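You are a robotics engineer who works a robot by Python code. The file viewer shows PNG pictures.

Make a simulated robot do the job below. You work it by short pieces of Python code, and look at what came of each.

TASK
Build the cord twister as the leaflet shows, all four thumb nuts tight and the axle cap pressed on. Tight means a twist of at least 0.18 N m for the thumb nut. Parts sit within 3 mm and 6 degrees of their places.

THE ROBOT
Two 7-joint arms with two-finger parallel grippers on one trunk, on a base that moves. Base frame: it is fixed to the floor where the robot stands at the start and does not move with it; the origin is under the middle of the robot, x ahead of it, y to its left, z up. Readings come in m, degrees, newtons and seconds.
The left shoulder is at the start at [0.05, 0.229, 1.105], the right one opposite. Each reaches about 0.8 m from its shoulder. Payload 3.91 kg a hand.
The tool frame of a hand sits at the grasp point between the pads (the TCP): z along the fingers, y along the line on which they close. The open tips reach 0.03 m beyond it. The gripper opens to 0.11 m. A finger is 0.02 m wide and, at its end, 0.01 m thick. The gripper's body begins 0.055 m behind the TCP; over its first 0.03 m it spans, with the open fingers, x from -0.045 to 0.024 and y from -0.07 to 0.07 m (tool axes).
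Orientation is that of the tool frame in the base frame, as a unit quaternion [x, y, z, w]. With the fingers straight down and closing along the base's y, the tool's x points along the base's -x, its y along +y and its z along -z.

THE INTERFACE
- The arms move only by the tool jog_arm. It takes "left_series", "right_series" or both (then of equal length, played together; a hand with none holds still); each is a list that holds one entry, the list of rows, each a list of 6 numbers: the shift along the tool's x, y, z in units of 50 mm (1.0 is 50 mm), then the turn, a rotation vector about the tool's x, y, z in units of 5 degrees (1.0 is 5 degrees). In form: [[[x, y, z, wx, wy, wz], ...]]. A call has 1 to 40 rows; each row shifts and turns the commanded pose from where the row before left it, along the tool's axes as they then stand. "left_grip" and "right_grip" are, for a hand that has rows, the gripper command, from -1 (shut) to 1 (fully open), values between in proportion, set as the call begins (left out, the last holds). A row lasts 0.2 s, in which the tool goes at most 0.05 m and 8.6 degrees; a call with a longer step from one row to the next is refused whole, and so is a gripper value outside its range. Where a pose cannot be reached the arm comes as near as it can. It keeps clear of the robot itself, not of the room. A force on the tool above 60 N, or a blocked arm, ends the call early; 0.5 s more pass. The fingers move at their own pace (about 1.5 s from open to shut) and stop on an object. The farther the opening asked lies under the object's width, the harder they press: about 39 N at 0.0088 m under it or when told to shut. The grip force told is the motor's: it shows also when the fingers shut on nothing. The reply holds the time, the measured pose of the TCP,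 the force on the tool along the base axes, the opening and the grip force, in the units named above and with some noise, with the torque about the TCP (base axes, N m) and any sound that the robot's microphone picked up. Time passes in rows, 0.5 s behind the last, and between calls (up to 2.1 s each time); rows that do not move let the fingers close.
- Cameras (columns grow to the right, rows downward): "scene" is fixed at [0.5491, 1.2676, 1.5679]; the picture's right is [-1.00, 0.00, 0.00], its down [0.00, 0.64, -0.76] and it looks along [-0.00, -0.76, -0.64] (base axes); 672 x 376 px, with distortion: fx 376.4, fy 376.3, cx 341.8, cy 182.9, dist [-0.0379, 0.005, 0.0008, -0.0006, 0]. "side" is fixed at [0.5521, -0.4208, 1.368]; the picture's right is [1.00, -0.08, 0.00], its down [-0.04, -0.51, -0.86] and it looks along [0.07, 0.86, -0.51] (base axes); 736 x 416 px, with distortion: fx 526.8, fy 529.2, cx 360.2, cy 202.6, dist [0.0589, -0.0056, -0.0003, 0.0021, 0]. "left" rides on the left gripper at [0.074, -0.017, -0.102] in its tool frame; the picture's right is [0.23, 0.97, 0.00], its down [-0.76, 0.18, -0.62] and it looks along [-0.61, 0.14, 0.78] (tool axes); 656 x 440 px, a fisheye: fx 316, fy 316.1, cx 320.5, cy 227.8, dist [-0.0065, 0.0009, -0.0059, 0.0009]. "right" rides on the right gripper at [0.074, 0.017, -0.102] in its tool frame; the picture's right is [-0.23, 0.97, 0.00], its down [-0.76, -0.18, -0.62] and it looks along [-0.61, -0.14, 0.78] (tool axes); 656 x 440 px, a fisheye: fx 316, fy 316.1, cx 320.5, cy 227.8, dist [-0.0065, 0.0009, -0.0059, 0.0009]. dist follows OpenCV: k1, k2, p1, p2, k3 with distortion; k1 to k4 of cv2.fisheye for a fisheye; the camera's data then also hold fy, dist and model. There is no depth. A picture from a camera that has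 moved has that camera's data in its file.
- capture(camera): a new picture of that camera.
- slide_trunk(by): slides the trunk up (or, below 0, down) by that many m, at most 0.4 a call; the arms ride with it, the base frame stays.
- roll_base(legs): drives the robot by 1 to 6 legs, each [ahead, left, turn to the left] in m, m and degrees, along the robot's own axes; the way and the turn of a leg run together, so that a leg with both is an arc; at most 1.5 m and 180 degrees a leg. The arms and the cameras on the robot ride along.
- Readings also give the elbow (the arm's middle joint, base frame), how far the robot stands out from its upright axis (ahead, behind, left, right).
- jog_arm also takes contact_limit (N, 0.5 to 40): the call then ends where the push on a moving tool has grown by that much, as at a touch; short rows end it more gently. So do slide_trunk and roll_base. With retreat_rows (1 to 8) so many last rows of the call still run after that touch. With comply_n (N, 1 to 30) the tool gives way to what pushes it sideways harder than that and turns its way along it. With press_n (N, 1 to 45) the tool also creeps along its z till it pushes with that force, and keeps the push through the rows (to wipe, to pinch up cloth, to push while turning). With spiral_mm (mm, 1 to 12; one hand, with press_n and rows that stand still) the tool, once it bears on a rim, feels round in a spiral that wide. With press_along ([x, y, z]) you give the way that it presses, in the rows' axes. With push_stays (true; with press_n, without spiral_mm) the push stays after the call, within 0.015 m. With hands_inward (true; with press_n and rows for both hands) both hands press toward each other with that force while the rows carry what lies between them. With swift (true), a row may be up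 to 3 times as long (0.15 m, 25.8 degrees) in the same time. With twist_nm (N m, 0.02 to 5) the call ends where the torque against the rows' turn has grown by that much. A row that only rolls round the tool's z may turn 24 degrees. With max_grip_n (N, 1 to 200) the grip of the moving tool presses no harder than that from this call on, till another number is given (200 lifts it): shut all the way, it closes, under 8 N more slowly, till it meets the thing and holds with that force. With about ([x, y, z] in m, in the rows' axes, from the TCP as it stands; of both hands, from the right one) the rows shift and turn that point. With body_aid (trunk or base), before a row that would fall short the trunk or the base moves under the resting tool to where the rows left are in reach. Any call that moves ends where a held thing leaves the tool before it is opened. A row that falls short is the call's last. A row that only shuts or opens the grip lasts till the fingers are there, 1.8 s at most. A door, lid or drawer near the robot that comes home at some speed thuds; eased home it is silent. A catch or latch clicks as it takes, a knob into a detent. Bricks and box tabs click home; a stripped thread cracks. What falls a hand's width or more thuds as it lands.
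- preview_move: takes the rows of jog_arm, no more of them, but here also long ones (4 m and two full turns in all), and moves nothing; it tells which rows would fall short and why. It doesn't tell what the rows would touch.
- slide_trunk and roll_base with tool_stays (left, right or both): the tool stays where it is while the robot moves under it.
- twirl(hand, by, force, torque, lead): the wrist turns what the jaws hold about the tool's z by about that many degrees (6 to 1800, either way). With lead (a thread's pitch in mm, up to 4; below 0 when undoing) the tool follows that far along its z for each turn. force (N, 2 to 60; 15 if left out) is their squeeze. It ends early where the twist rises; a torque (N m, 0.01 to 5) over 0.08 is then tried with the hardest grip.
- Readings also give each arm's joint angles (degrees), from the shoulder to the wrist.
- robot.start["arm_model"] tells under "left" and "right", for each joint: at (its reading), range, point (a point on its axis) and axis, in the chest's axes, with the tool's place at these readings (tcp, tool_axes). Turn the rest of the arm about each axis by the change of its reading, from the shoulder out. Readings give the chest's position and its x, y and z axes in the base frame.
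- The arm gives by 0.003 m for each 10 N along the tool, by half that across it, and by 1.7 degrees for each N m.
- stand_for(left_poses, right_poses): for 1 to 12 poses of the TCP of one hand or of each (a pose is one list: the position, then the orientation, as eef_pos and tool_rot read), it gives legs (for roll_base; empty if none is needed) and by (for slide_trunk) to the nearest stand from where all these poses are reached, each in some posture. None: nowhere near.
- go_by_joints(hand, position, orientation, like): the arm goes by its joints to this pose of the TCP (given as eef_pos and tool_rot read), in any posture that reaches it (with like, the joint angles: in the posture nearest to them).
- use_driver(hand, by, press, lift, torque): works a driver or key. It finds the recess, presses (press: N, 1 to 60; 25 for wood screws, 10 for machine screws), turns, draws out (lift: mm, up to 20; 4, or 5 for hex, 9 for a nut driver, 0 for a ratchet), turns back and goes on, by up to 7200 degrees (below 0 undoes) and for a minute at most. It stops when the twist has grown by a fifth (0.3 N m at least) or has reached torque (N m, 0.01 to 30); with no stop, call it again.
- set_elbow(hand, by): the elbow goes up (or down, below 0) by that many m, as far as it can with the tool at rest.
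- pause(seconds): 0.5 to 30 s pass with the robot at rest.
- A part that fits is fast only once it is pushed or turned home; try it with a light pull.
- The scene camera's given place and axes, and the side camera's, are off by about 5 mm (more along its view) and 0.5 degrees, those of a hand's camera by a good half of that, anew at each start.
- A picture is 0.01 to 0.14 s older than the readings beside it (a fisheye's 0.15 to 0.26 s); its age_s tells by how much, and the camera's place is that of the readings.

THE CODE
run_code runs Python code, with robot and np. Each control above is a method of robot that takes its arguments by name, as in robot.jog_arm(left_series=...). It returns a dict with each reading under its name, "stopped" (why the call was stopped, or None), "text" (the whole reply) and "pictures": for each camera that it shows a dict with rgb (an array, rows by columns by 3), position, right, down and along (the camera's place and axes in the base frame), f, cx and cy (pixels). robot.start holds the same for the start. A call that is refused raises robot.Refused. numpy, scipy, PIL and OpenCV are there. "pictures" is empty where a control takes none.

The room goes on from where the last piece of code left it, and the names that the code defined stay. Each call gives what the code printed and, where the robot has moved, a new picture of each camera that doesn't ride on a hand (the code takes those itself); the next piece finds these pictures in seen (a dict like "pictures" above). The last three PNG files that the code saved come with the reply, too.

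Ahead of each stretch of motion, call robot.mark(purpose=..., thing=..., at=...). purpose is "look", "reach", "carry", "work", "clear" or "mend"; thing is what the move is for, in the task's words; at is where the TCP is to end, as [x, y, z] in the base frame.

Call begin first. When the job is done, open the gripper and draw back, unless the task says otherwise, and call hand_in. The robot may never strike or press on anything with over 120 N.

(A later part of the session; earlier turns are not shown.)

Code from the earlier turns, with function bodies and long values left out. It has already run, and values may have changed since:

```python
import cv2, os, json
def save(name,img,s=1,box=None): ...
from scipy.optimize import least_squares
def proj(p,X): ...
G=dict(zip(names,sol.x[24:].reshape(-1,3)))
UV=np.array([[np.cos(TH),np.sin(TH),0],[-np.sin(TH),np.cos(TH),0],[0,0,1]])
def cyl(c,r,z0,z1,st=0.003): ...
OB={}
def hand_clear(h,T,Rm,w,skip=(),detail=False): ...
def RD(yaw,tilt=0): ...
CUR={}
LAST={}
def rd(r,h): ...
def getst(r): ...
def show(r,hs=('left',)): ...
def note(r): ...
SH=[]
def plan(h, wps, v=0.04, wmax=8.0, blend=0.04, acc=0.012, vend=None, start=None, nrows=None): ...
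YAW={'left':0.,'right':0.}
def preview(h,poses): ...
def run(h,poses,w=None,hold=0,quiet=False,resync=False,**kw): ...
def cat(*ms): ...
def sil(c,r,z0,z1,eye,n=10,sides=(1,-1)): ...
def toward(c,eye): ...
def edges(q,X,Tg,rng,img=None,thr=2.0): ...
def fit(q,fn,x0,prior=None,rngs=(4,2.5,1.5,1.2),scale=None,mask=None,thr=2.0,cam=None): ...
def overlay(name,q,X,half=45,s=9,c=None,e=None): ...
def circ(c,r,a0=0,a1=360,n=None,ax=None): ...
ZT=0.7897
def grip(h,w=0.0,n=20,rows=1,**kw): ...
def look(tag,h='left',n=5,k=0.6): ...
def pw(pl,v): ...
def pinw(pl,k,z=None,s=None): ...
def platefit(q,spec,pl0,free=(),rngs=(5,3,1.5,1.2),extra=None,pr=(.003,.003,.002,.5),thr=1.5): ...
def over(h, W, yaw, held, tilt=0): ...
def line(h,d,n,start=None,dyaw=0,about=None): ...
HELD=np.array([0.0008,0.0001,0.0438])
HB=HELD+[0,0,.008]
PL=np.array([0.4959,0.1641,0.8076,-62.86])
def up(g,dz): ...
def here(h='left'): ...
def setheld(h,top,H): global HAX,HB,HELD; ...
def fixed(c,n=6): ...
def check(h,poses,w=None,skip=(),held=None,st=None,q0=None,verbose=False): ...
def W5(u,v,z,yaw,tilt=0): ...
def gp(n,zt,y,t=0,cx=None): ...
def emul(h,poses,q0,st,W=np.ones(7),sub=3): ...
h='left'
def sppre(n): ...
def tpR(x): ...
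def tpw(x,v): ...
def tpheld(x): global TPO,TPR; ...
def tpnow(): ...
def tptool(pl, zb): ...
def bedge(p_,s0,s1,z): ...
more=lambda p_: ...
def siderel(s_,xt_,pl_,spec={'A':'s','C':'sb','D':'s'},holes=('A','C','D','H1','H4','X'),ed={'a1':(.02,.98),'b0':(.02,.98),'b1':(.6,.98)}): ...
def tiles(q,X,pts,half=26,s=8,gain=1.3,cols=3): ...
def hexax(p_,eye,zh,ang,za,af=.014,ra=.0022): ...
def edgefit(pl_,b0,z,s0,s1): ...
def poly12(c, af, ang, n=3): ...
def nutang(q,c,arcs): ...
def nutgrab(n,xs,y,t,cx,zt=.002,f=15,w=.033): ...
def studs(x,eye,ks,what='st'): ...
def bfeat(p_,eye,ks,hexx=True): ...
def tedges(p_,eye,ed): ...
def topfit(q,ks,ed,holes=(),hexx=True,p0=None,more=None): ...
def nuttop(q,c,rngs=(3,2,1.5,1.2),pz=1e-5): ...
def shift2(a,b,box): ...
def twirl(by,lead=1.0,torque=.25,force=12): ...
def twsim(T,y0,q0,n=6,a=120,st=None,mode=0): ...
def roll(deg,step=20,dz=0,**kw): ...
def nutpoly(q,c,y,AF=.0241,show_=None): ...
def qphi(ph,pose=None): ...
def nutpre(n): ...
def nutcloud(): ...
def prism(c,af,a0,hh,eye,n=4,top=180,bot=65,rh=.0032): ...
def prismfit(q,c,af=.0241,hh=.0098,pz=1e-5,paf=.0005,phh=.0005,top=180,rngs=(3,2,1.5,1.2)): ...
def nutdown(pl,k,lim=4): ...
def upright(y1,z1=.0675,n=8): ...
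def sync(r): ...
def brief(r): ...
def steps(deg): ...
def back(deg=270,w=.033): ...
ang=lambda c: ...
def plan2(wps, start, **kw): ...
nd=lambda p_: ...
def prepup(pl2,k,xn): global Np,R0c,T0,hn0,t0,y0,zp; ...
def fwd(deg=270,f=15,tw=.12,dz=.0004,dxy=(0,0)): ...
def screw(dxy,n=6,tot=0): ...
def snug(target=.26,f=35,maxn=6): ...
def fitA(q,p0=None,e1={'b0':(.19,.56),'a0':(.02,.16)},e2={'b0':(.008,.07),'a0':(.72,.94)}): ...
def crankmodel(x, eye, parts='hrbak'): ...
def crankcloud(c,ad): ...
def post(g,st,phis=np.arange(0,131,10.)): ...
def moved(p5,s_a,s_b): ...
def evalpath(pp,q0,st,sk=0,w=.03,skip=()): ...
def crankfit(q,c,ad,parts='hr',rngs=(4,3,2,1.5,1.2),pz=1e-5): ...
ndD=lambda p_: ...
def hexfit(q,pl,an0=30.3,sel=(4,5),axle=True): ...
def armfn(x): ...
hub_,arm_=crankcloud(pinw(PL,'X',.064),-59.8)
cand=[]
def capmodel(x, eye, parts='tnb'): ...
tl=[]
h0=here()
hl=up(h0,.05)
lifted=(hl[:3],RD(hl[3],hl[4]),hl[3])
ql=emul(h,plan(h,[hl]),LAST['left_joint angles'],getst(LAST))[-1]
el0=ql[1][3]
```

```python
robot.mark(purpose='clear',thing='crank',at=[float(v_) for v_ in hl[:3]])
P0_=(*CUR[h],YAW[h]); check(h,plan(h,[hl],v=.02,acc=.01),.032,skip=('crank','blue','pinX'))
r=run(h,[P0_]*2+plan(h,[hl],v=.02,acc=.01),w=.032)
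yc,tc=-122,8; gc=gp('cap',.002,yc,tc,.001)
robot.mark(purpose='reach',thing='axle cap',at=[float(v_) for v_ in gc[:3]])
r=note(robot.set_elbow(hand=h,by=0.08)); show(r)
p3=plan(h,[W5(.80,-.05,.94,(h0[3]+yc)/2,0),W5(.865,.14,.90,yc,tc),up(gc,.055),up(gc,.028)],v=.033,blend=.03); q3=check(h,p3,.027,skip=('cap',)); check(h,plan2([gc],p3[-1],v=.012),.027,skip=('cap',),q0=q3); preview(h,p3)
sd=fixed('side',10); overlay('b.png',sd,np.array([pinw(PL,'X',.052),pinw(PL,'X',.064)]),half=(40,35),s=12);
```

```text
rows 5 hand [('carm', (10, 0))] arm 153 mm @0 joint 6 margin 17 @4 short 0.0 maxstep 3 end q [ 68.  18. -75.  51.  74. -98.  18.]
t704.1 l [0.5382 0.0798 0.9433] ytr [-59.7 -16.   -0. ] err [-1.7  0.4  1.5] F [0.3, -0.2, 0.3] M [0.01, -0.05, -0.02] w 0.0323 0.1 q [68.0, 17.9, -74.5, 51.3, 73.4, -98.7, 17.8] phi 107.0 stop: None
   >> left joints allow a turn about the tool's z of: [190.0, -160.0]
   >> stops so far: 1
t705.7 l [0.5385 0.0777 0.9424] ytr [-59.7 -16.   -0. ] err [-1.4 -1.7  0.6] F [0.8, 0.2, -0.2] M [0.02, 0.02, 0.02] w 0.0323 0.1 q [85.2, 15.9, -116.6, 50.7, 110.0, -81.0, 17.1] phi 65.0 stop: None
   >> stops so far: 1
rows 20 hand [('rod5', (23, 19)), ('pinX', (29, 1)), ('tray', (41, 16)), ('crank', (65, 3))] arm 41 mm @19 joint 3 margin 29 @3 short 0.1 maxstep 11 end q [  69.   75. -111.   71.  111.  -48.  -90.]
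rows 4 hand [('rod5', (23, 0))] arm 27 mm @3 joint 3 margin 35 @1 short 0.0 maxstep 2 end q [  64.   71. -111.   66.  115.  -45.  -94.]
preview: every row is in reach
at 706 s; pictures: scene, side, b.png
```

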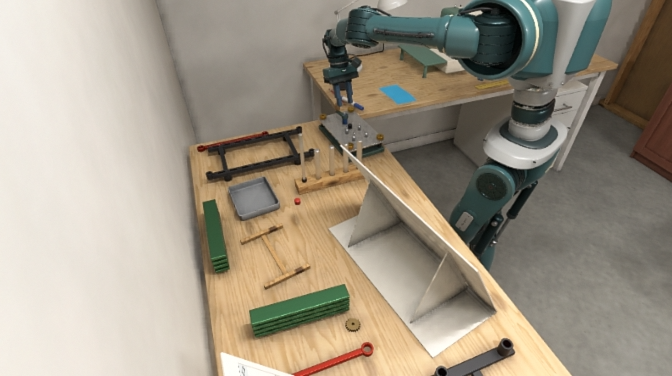

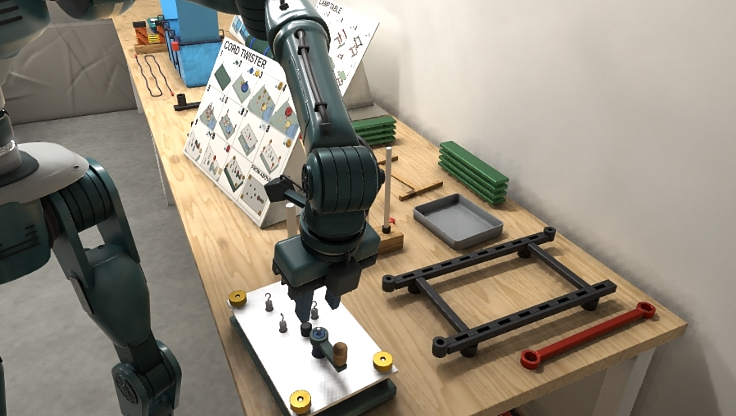

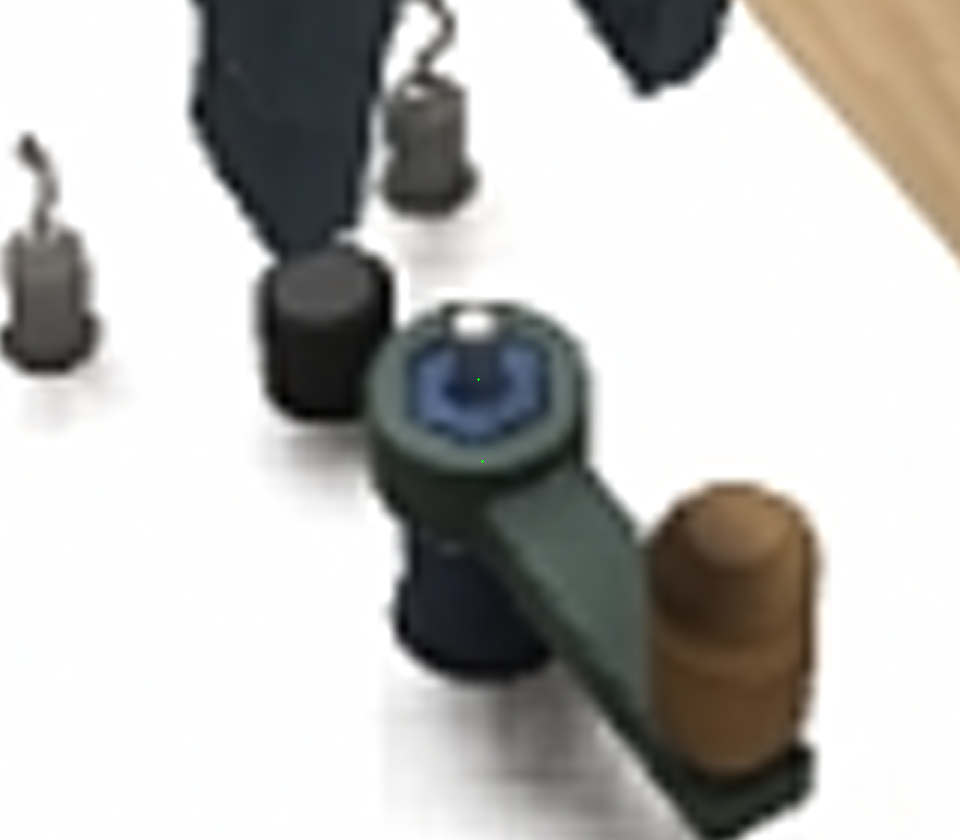

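```python
Scr=sd
r=run(h,p3,w=.027,hold=2)
a=look('pre cap',n=10); q=a['q']; fn=lambda x:capmodel(x,q['position'],'tnbs')
x=fit(q,fn,[*G['cap'][:2],ZT,.00866,.0133],prior=[.003,.003,1e-5,.0003,.0005],rngs=(6,4,3,2,1.5,1.2),thr=1.2); print(x[:3],(x[3:]*1000).round(2),round(fit.rms,2))
overlay('a.png',q,fn(x)[0],half=(70,60),s=7); save('b.png',cv2.resize(q['rgb'],None,fx=1.6,fy=1.6,interpolation=cv2.INTER_CUBIC))
check(h,plan(h,[gc],v=.012),.027,skip=('cap',))
```

```text
t710.2 l [0.6775 0.4568 0.8529] ytr [-122.2    8.    -0.2] err [-1.4  0.1  2.1] F [-0.6, 0.1, 0.5] M [-0.04, 0.02, 0.02] w 0.0274 0.0 q [68.2, 75.3, -109.7, 71.6, 109.2, -49.2, -89.4] phi 58.00000000000001 stop: None
   >> left joints allow a turn about the tool's z of: [80.0, -260.0]
   >> stops so far: 1
[0.6773 0.4539 0.7897] [ 8.55 13.48] 0.12
rows 4 hand [('rod5', (22, 0))] arm 26 mm @3 joint 3 margin 37 @2 short 0.0 maxstep 2 end q [  64.   72. -110.   67.  113.  -46.  -93.]
at 710 s; pictures: scene, side, a.png, b.png
```

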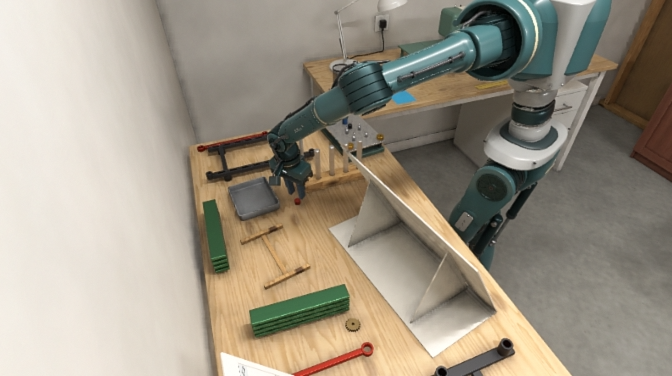

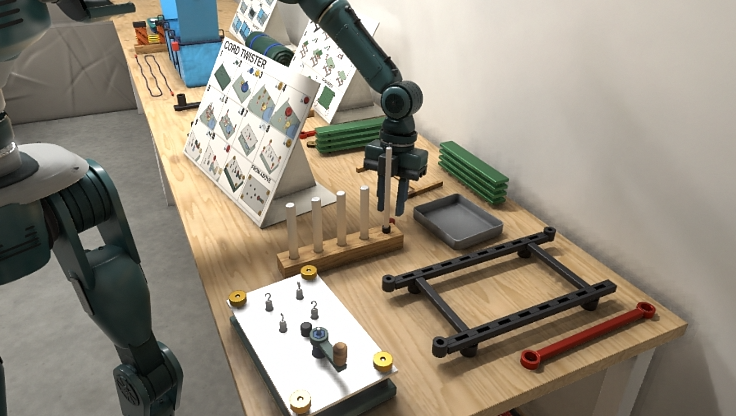

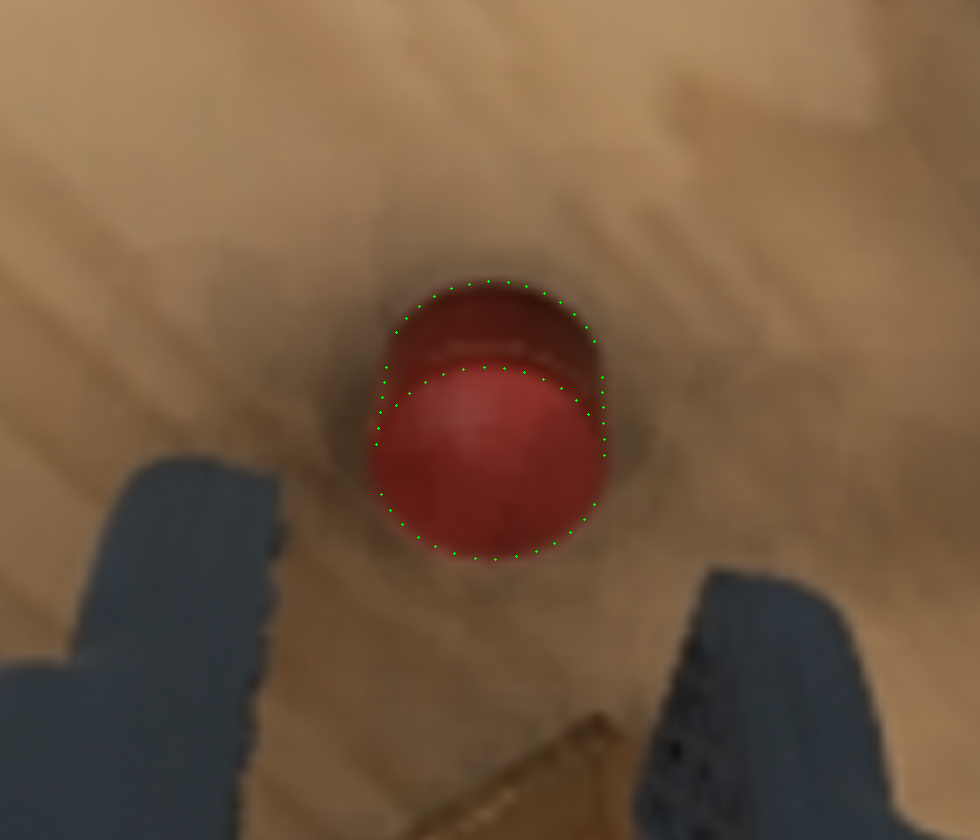

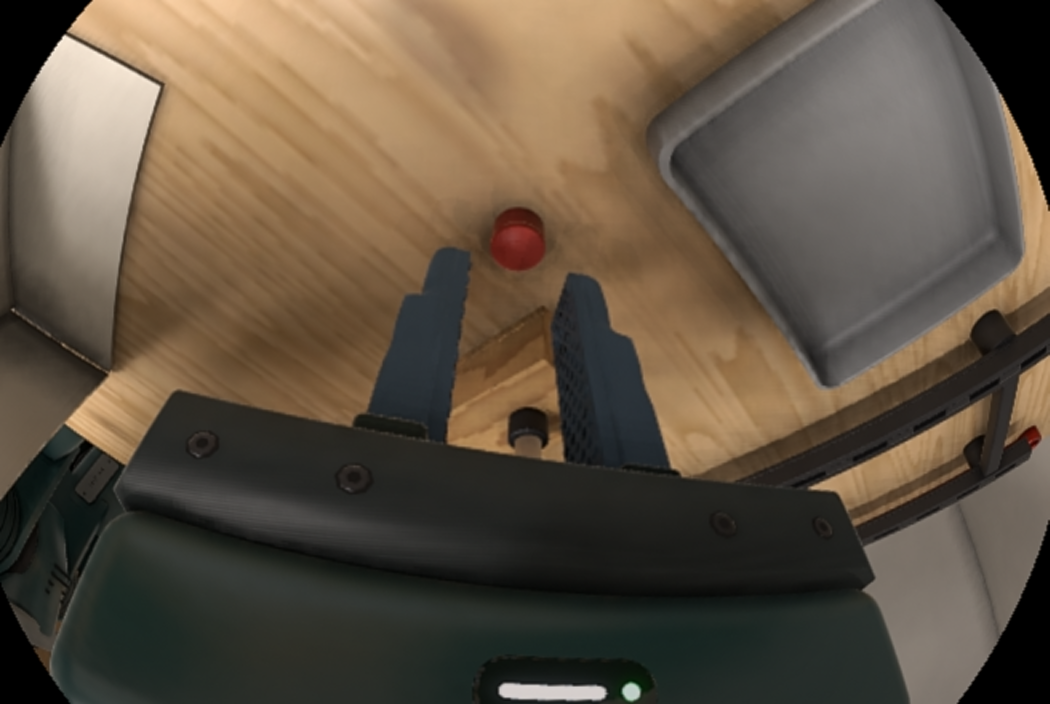

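```python
G['cap']=np.r_[x[:2],ZT+.0135]; gc=gp('cap',.0025,yc,tc,.0008)
r=run(h,plan(h,[gc],v=.012,acc=.005),w=.027,contact_limit=4)
if not r['stopped']: grip(h,0,30,4)
b=look('grip cap',n=12); q=b['q']; Bcap=b
def capmodel2(x,eye,y):
    c=np.array([x[0],x[1],x[2]+x[4]]); return cat(circ(c,x[3],y-55,y+55,14),circ(c,x[3],y+180-60,y+180+60,12),circ([x[0],x[1],x[2]+.0002],x[5],y+180-55,y+180+55,14))
def capfit(q,cb,prior=(.003,.003,1e-5,.0003,.0005,.0003),x0=(.0087,.0134,.0085),rngs=(4,3,2,1.5,1.2)):
    fn=lambda x:capmodel2(x,q['position'],YAW[h]); x=fit(q,fn,[*cb,*x0],prior=list(prior),rngs=rngs,thr=1.2); capfit.X=fn(x)[0]; print('cap',x[:3],(x[3:]*1000).round(2),round(fit.rms,2)); return x
xc=capfit(q,np.r_[G['cap'][:2],ZT]); setheld(h,np.r_[xc[:2],ZT+.0135],.0135); print(HELD*1000,HB*1000); del OB['cap']
overlay('a.png',q,capfit.X,half=(45,45),s=10)
h0=here(); t5=h0[4]; yX=-85; ec=over(h,pinw(PL,'X',.0735+.012),yX,HB,t5); KC=(cyl(xc[:2],.009,ZT,ZT+.014)-CUR[h][0])@CUR[h][1]
p4=plan(h,[up(h0,.05),W5(.865,.14,.90,yc,t5),W5(.82,-.04,.945,-105,t5),up(ec,.02),ec],v=.033,blend=.03,vend=.006); check(h,p4,.017,held=KC); preview(h,p4)
```

```text
t712.0 l [0.6805 0.4564 0.8237] ytr [-122.2    8.    -0.1] err [ 1.4 -0.3  0.4] F [-0.6, -0.2, -0.6] M [0.0, -0.02, -0.02] w 0.0274 0.1 q [64.2, 70.9, -110.6, 65.7, 113.9, -45.7, -93.3] phi 53.0 stop: None
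   >> left joints allow a turn about the tool's z of: [80.0, -270.0]
   >> stops so far: 1
t713.4 l [0.6805 0.4562 0.8236] ytr [-121.8    7.9   -0. ] err [ 1.4 -0.5  0.3] F [0.4, 0.4, 0.6] M [0.0, 0.03, 0.0] w 0.0172 26.9 q [64.1, 70.9, -110.6, 65.7, 113.9, -45.6, -92.8] phi 53.0 stop: None
   >> left joints allow a turn about the tool's z of: [80.0, -270.0]
   >> stops so far: 1
cap [0.6783 0.4543 0.7897] [ 9.09 12.47  8.25] 0.22
[ 0.4904 -0.2509 20.5088] [ 2.3494 -0.2393 33.8802]
rows 23 hand [('pinX', (16, 22)), ('rod5', (23, 0)), ('carm', (28, 20)), ('tray', (41, 3))] arm 31 mm @0 joint 3 margin 29 @22 short 0.1 maxstep 11 end q [  88.   33. -118.   81.   92.  -53.    9.]
  held [31 31 38 40 49 59 66 70 67 74 80 83 82 82 91 86 75 60 41 31 24 17 13]
preview: every row is in reach
at 713 s; pictures: scene, side, a.png
```

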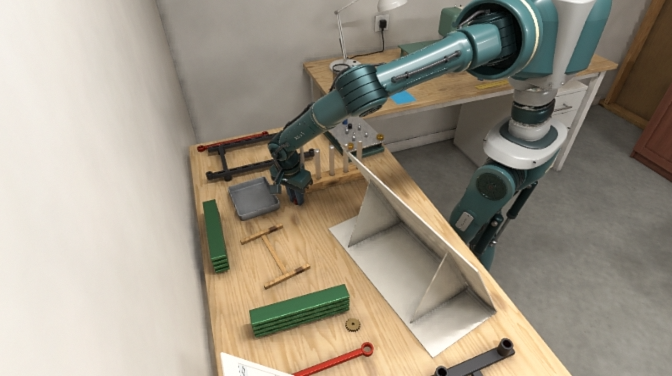

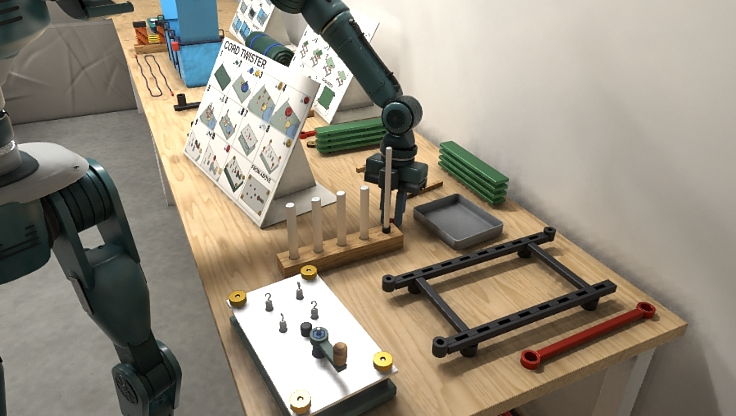

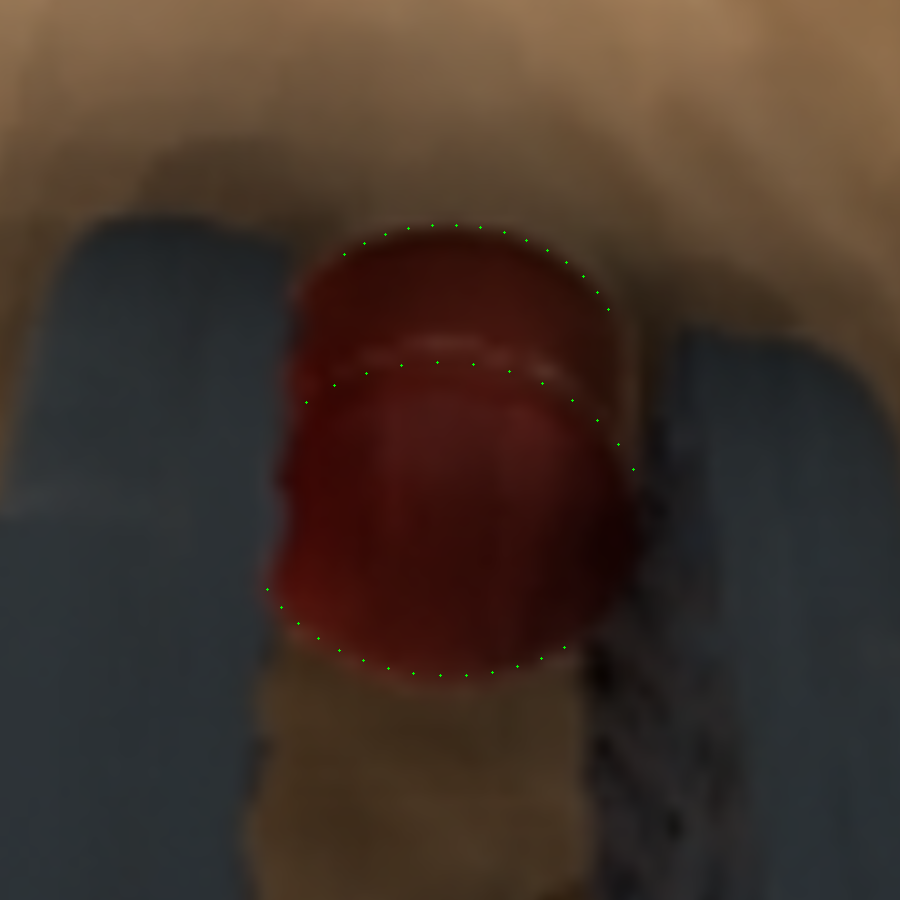

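```python
robot.mark(purpose='carry',thing='axle cap',at=[float(v_) for v_ in ec[:3]-[0,0,.021]])
r=run(h,p4,hold=3)
c=look('cap over X',n=12); q=c['q']; save('b.png',cv2.resize(q['rgb'],None,fx=1.7,fy=1.7,interpolation=cv2.INTER_CUBIC))
xc=capfit(q,CUR[h][0]+CUR[h][1]@HB,x0=(.0088,.0132,.0085))
t_=overlay(None,q,np.r_[capfit.X,circ(pinw(PL,'X',.0735),.0022,n=12)[0],circ(pinw(PL,'X',.064),.012,n=24)[0]],half=(50,60),s=8,c=(320,170)); save('a.png',np.clip(t_*1.4,0,255).astype(np.uint8))
sd=fixed('side',16); overlay('c.png',sd,np.array([pinw(PL,'X',.0735),xc[:3]]),half=(30,30),s=14);
```

```text
t718.7 l [0.5351 0.0888 0.9273] ytr [-85.4   7.9   0.1] err [-0.5 -0.2  0.3] F [-0.4, 0.0, -0.3] M [-0.01, -0.01, 0.01] w 0.0172 26.8 q [91.0, 31.8, -121.3, 81.5, 94.4, -52.0, 8.8] phi 65.0 stop: None
   >> left joints allow a turn about the tool's z of: [180.0, -170.0]
   >> stops so far: 1
cap [0.5351 0.0864 0.8933] [ 8.46 13.67  8.78] 0.11
at 719 s; pictures: scene, side, b.png, a.png, c.png
```

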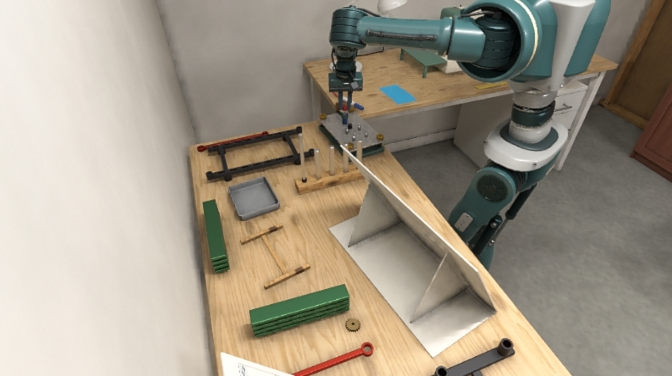

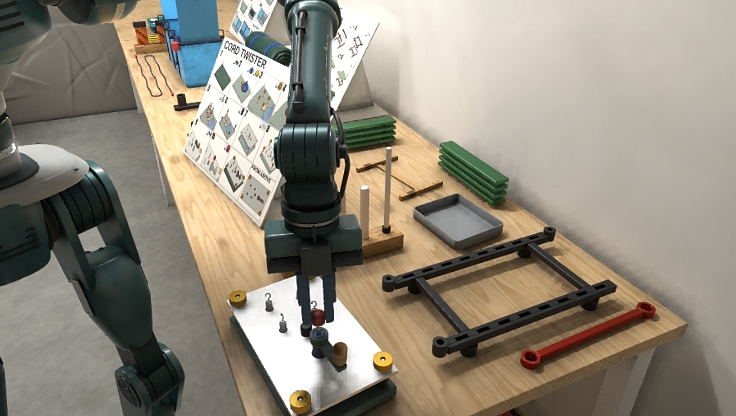

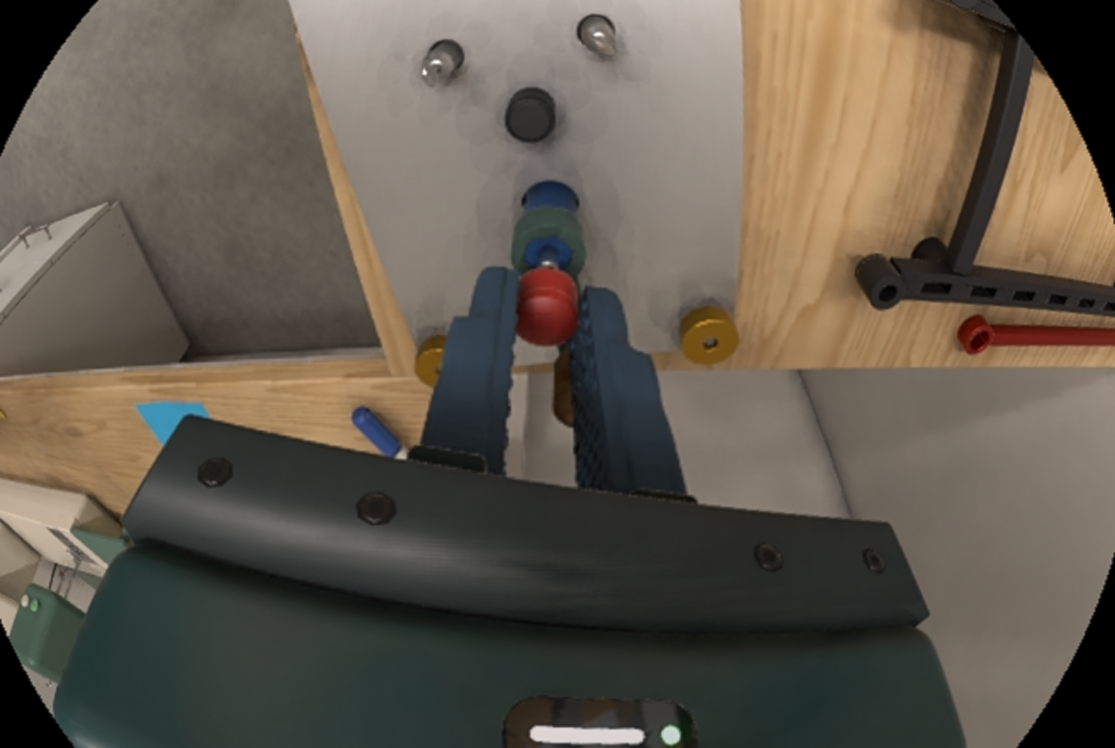

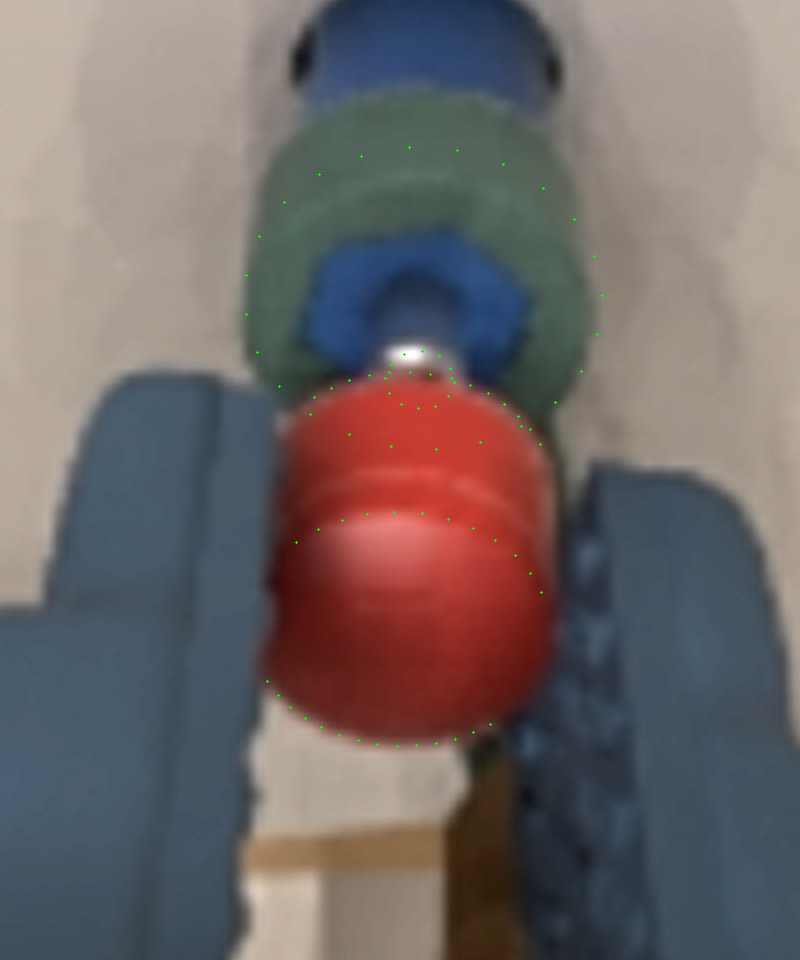

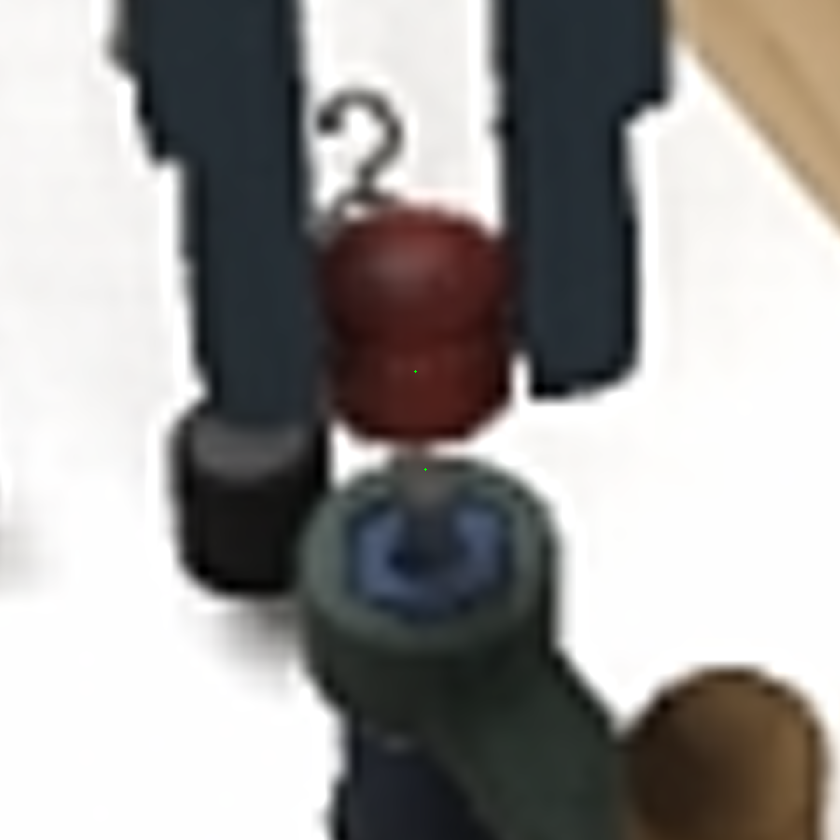

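```python
EDX2={'b0':(.42,.88),'b1':(.35,.85)}
ndC=lambda p_:cat(circ(pinw(p_,'C',.0447),.0031,n=14),circ(pw(p_,[.048,0,.0445]),.0079,n=24))
pl=topfit(q,[],EDX2,hexx=False,holes=['H3','H4'] if False else (),more=lambda p_:cat(ndC(p_),tedges(p_,q['position'],{'a1':(.62,.8)})))
Sx_h=pinw(pl,'X',.0735)
ax=fit(q,lambda x:sil([x[0],x[1],0],x[2],pl[2]+.066,pl[2]+.0715,q['position'],8),[*Sx_h[:2],.003],prior=[.001,.0001,.0003],rngs=(2,1.5,1.2),thr=1.2); print('axle silhouette vs plate',(ax[:2]-Sx_h[:2])*1000,ax[2])
print('hand: axle-cap',(Sx_h-xc[:3])*1000)
# side camera registration to the plate (in its own frame)
def sidefeat(p_):
    e=sd['position']; return cat(tedges(p_,e,{'b1':(.35,.85)}),tedges(p_,e,{'a1':(.25,.8)}),tedges(p_,e,{'b0':(.15,.8)}),*[circ(pinw(p_,k_,.0447),.0031,n=12) for k_ in 'ACD'],circ(pw(p_,[.048,0,.0445]),.0079,120,300,12))
ps=platefit(sd,{},PL,rngs=(2,1.5,1.2),extra=sidefeat,pr=(.002,.002,.0005,.3),thr=1.2)
off=pinw(ps,'X',.0735)-Sx_h; print('frame offset',off*1000)
def both(x):
    e=sd['position']; cb=np.array(x[:3])+off; an=toward(cb,e)
    return circ(cb+[0,0,.0002],x[5],an-50,an+50,12)
def joint(x0,R_b):
    x=np.array(x0)
    for rng in (2,1.5,1.2,1.2):
        f1=lambda x:circ([x[0],x[1],x[2]+.0002],R_b,YAW[h]+180-55,YAW[h]+180+55,14); f2=lambda x:circ(np.array(x[:3])+off+[0,0,.0002],R_b,-90-60,-90+60,14)
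        E=[edges(q,*f1(x),rng,thr=1.2),edges(sd,*f2(x),rng,thr=1.2)]
        res=lambda x:np.r_[((proj(q,f1(x)[0])-E[0][0])*E[0][1]).sum(1)*E[0][2],((proj(sd,f2(x)[0])-E[1][0])*E[1][1]).sum(1)*E[1][2]]
        x=least_squares(res,x,x_scale=1e-3).x
    return x,f1(x)[0],f2(x)[0]
for R_b in (.0083,.0086,.009):
    xj,X1,X2=joint(xc[:3],R_b); print(R_b,'axle-cap',(Sx_h-xj)*1000)
save('a.png',np.hstack([overlay(None,q,X1,half=(30,30),s=10),overlay(None,sd,np.r_[X2,circ(pinw(ps,'X',.0735),.0028,n=10)[0]],half=(20,20),s=15)]))
```

```text
plate [0.4957 0.1632 0.8068] -62.83 {} sd [0.07 0.09 0.09] 0.05 rms 0.16 84
axle silhouette vs plate [-0.3345  0.0001] 0.003248192474904415
hand: axle-cap [  0.2862  -0.5958 -12.9455]
plate [0.4959 0.1646 0.8068] -63.21 {} sd [0.12 0.33 0.36] 0.06 rms 0.17 98
frame offset [-0.2941  1.1368  0.0332]
0.0083 axle-cap [  0.0118  -0.0641 -10.998 ]
0.0086 axle-cap [  0.0529   0.0271 -11.4079]
0.009 axle-cap [  0.0944   0.1297 -11.985 ]
at 719 s; pictures: a.png
```

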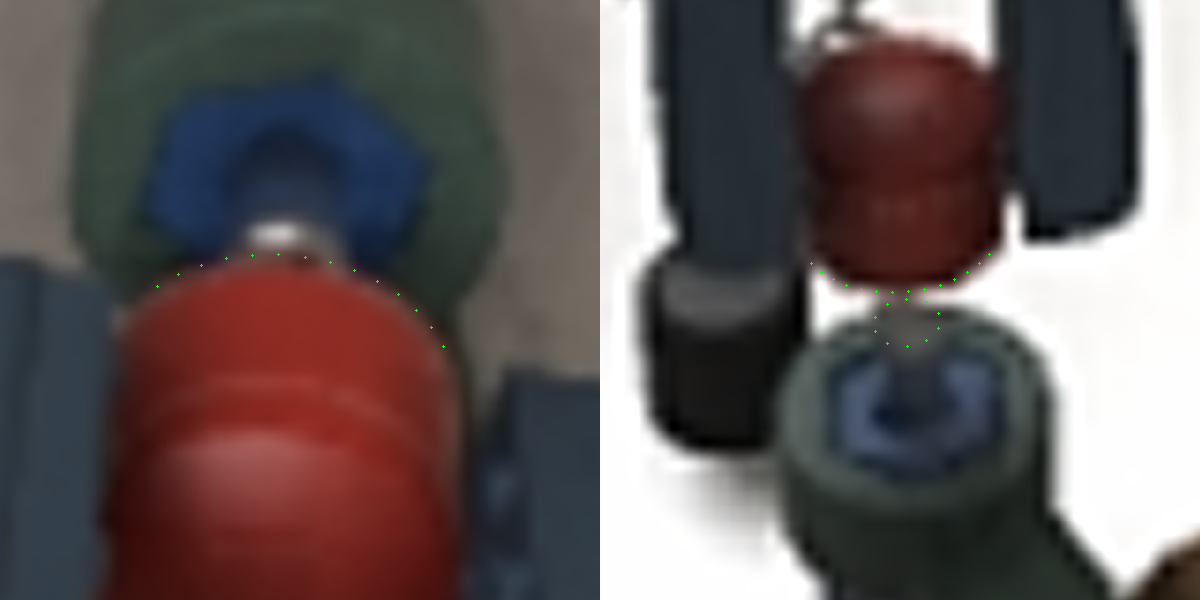

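```python
cb=np.r_[Sx_h[:2]+[0,.00025],Sx_h[2]+.0121]; setheld(h,cb+[0,0,.0135],.0135)
p=line(h,[0,-.00025,-.008],2); p+=line(h,[0,0,-.003],1,p[-1]); p+=line(h,[0,0,-.003],2,p[-1]); p+=line(h,[0,0,-.009],4,p[-1])
r=run(h,p,contact_limit=5); print('bottom at',((CUR[h][0]+CUR[h][1]@HB)[2]-pl[2])*1000)
def caplook(tag):
    global c,q,pl,xc,sd
    c=look(tag,n=12); q=c['q']
    pl=topfit(q,[],EDX2,hexx=False,p0=pl,more=lambda p_:cat(ndC(p_),tedges(p_,q['position'],{'a1':(.62,.8)})))
    xc=capfit(q,CUR[h][0]+CUR[h][1]@HB,x0=(.0085,.0136,.0087)); print('axle-cap',(pinw(pl,'X',0)-xc[:3])*1000)
    sd=fixed('side',12)
    t_=overlay(None,q,capfit.X,half=(45,50),s=7,c=(320,170)); save('a.png',np.hstack([np.clip(t_*1.3,0,255).astype(np.uint8),overlay(None,sd,np.array([pinw(PL,'X',.064)]),half=(30,25),s=14,c=(325,338))]))
caplook('cap touch')
```

```text
t721.1 l [0.5347 0.0883 0.9081] ytr [-84.8   7.8  -0. ] err [-0.4 -0.2  4. ] F [-0.8, 0.8, 0.0] M [0.02, -0.01, -0.02] w 0.0172 26.6 q [88.3, 30.9, -121.2, 79.5, 93.3, -50.5, 9.1] phi 65.0 stop: stopped in row 9 (left hand): the force on the tool changed by as much as was asked; the commanded pose now lies on the row's line, as far along as the tool got
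   >> left joints allow a turn about the tool's z of: [180.0, -170.0]
   >> stops so far: 1
   >> stopped in row 9 (left hand): the force on the tool changed by as much as was asked; the commanded pose now lies on the row's line, as far along as the tool got
bottom at 66.55090186660439
plate [0.4952 0.1627 0.8073] -62.84 {} sd [0.07 0.07 0.08] 0.05 rms 0.2 84
cap [0.5349 0.0853 0.8731] [ 8.59 13.54  8.83] 0.17
axle-cap [ -0.0185   0.0114 -65.8678]
at 721 s; pictures: scene, side, a.png
```

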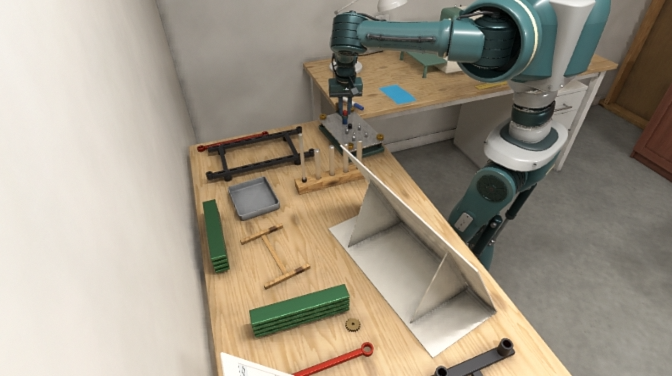

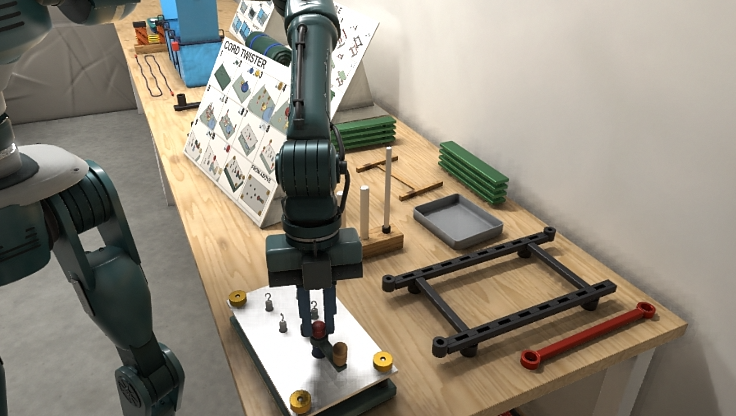

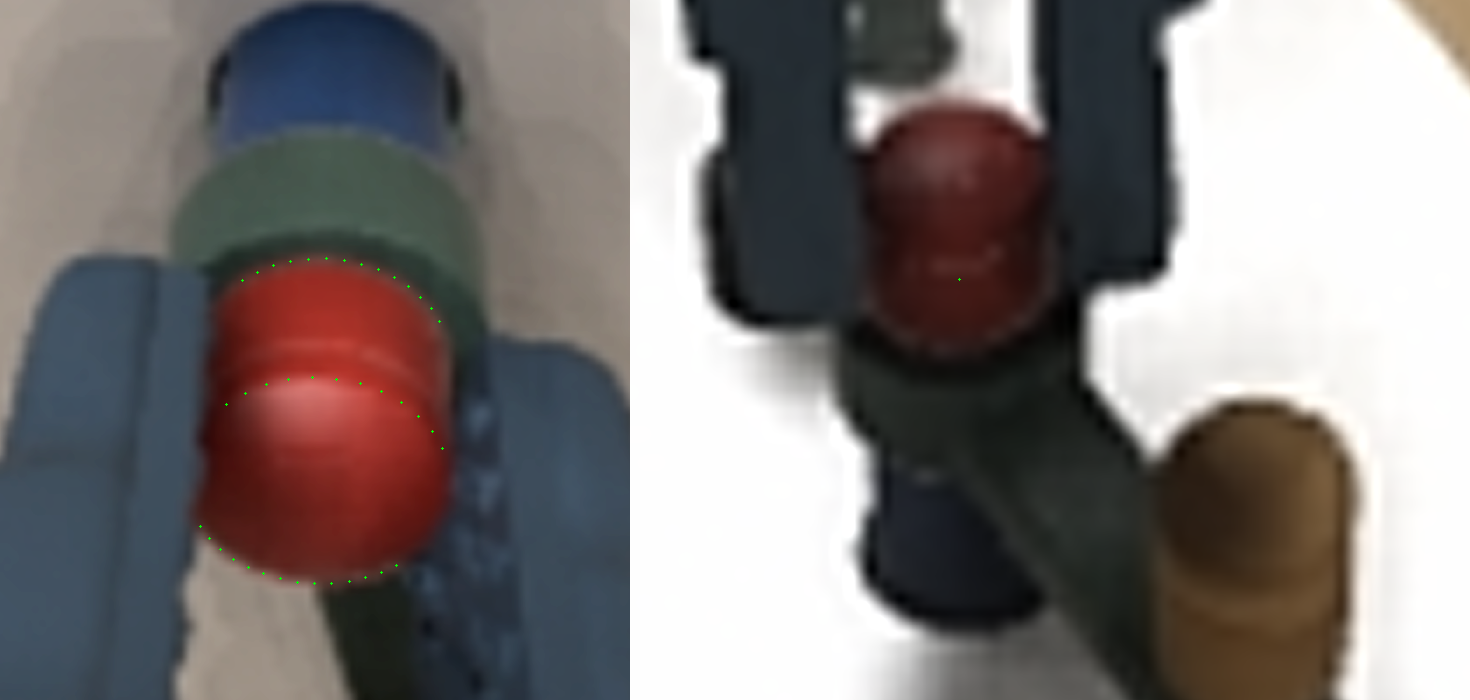

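```python
sdC=sd; qC=q
robot.mark(purpose='work',thing='axle cap',at=[float(v_) for v_ in CUR[h][0]-[0,0,.0015]])
dn=CUR[h][1].T@[0,0,-1.]
r=note(robot.jog_arm(left_series=[[[0]*6]*9],left_grip=-1,max_grip_n=200,press_n=28,press_along=[float(v_) for v_ in dn])); show(r); print(r['text'][-700:]); print(r.get('left_mean force'))
CUR[h]=(rd(r,h)[0],CUR[h][1])
caplook('cap pressed')
print('cap shift in side px',shift2(sdC,sd,(313,321,325,339)),'knob',shift2(sdC,sd,(331,340,350,368)),'nutC',shift2(sdC,sd,(370,348,398,376)))
```

```text
t723.1 l [0.5342 0.0883 0.903 ] ytr [-84.9   8.1   0.4] err [-0.4 -0.1 -4.9] F [-2.9, 9.2, 28.0] M [0.16, 0.09, 0.0] w 0.0172 26.9 q [87.0, 30.4, -120.7, 78.0, 93.0, -50.1, 8.5] phi 65.0 stop: None
   >> left joints allow a turn about the tool's z of: [180.0, -170.0]
   >> heard: snap
   >> stops so far: 1
0.0147, -0.085, 0.9753]
right_tool_rot: [0.387, 0.922, -0.001, 0.003]
right_contact_force: [-0.1, -1.2, -0.7]
right_mean force: [-0.21, 0.15, -0.12]
right_moment: [-0.02, -0.01, -0.01]
right_gripper_width: 0.1102
right_gripper_force: 0.1
right_joint angles: [68.4, 88.4, -94.2, 135.5, -109.4, 72.6, -129.9]
right_elbow: [-0.2984, -0.0903, 1.2621]
left joints allow a turn about the tool's z of: [180.0, -170.0]
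trunk travel left (down, up): [-0.491, 0.012]
robot x, y, heading: [0.0328, 0.3435, -45.4]
stands out: [0.58, 0.295, 0.445, 0.601]
chest position: [0.0285, 0.3442, 1.2713]
chest axes: [[0.7007, -0.7134, 0.0034], [0.7134, 0.7007, 0.0004], [-0.0027, 0.0021, 1.0]]
heard: snap
stops so far: 1
[-1.18, 6.39, 21.34]
plate [0.4949 0.1634 0.8076] -62.89 {} sd [0.06 0.08 0.08] 0.05 rms 0.21 87
cap [0.5356 0.0836 0.8682] [ 8.9  14.28  8.97] 0.12
axle-cap [ -1.0253   2.3554 -60.6028]
cap shift in side px (array([0.13, 0.6 ], dtype=float32), 0.956) knob (array([-0.41, -2.62], dtype=float32), 0.979) nutC (array([-0.04,  0.01], dtype=float32), 0.999)
at 723 s; pictures: scene, side, a.png
```

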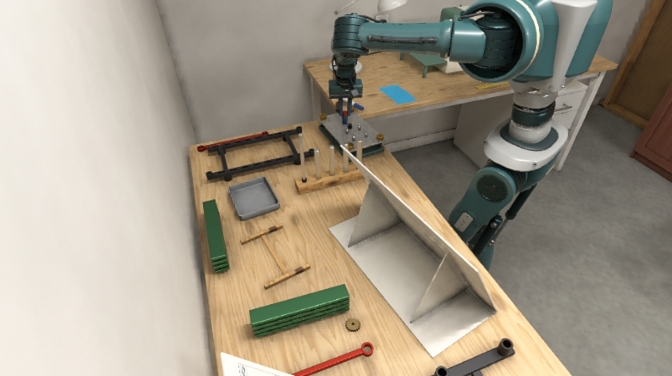

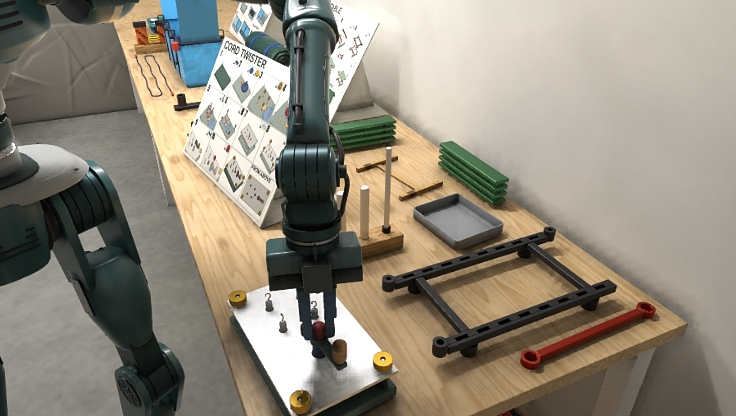

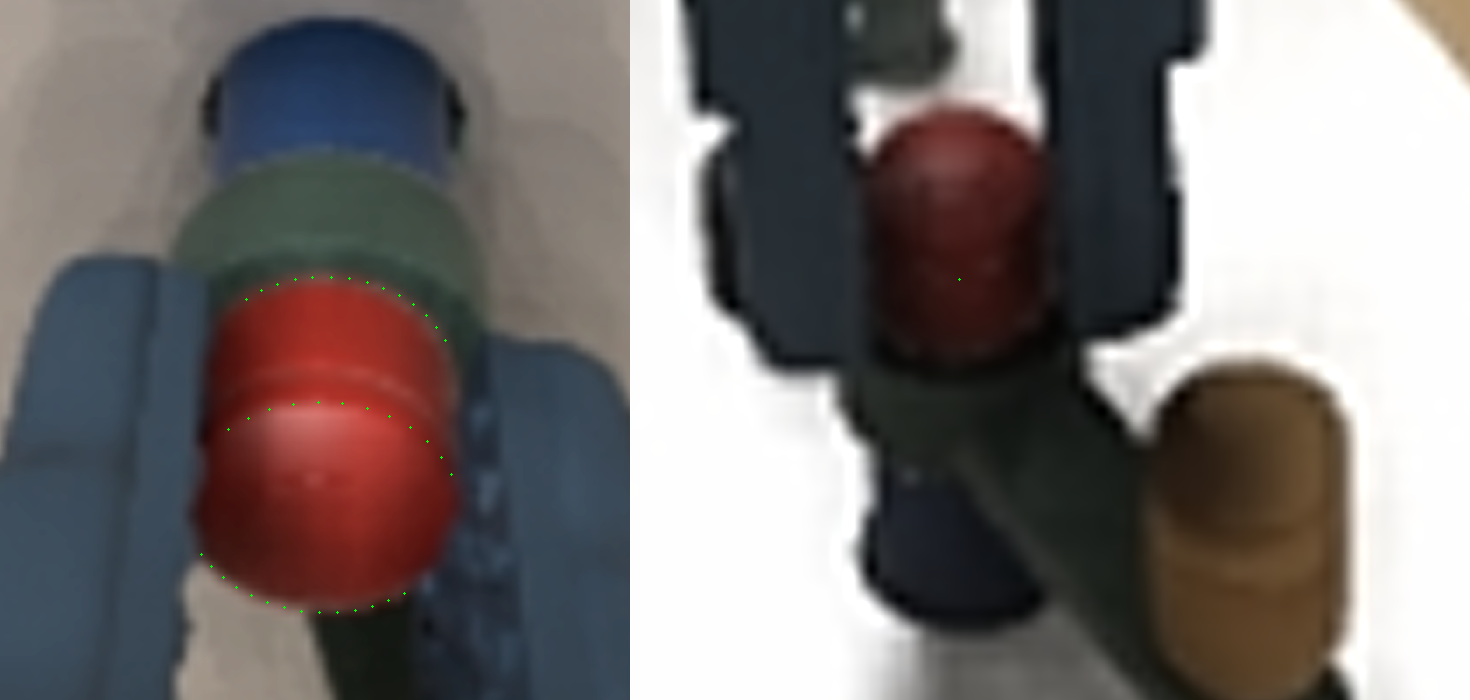

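```python
sdP=sd
r=note(robot.pause(seconds=.5)); show(r); print(r['left_mean force'])
```

```text
t723.6 l [0.5342 0.0882 0.903 ] ytr [-84.9   8.1   0.4] err [-0.1 -0.   0.1] F [-1.8, 9.4, 29.2] M [0.21, 0.11, -0.02] w 0.0172 26.6 q [87.0, 30.4, -120.7, 78.0, 93.0, -50.1, 8.5] phi 65.0 stop: None
   >> stops so far: 1
[-2.08, 9.09, 28.94]
at 724 s; pictures: scene, side
```

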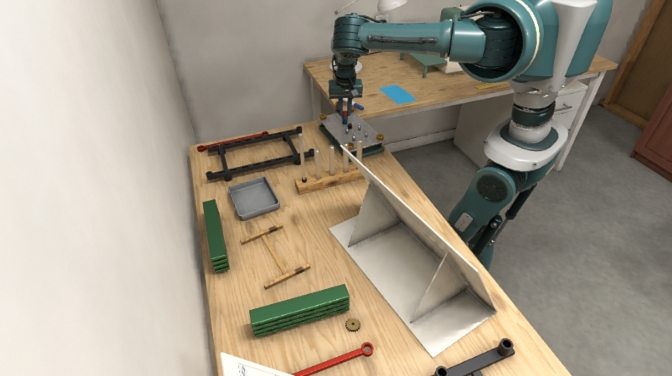

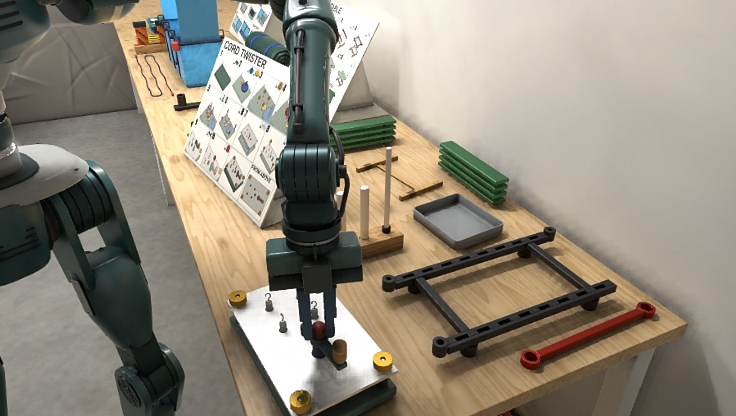

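```python
def nudge(dw,n=2):
    dt=CUR[h][1].T@np.asarray(dw)/n/.05
    r=note(robot.jog_arm(left_series=[[[*map(float,dt),0,0,0]]*n+[[0]*6]*2])); show(r); print('mean',r['left_mean force']); CUR[h]=(rd(r,h)[0],CUR[h][1]); return r
r=nudge([0,.0004,.002],1)
F_=np.array(r['left_contact_force'])
```

```text
t724.3 l [0.5341 0.0883 0.9029] ytr [-84.9   8.2   0.4] err [-0.2  0.1 -0. ] F [-0.4, 4.8, 23.6] M [0.1, 0.0, -0.01] w 0.0172 26.3 q [87.0, 30.7, -120.5, 78.4, 92.5, -50.1, 8.9] phi 65.0 stop: None
   >> left joints allow a turn about the tool's z of: [180.0, -170.0]
   >> stops so far: 1
mean [-0.12, 5.49, 21.54]
at 724 s; pictures: scene, side
```

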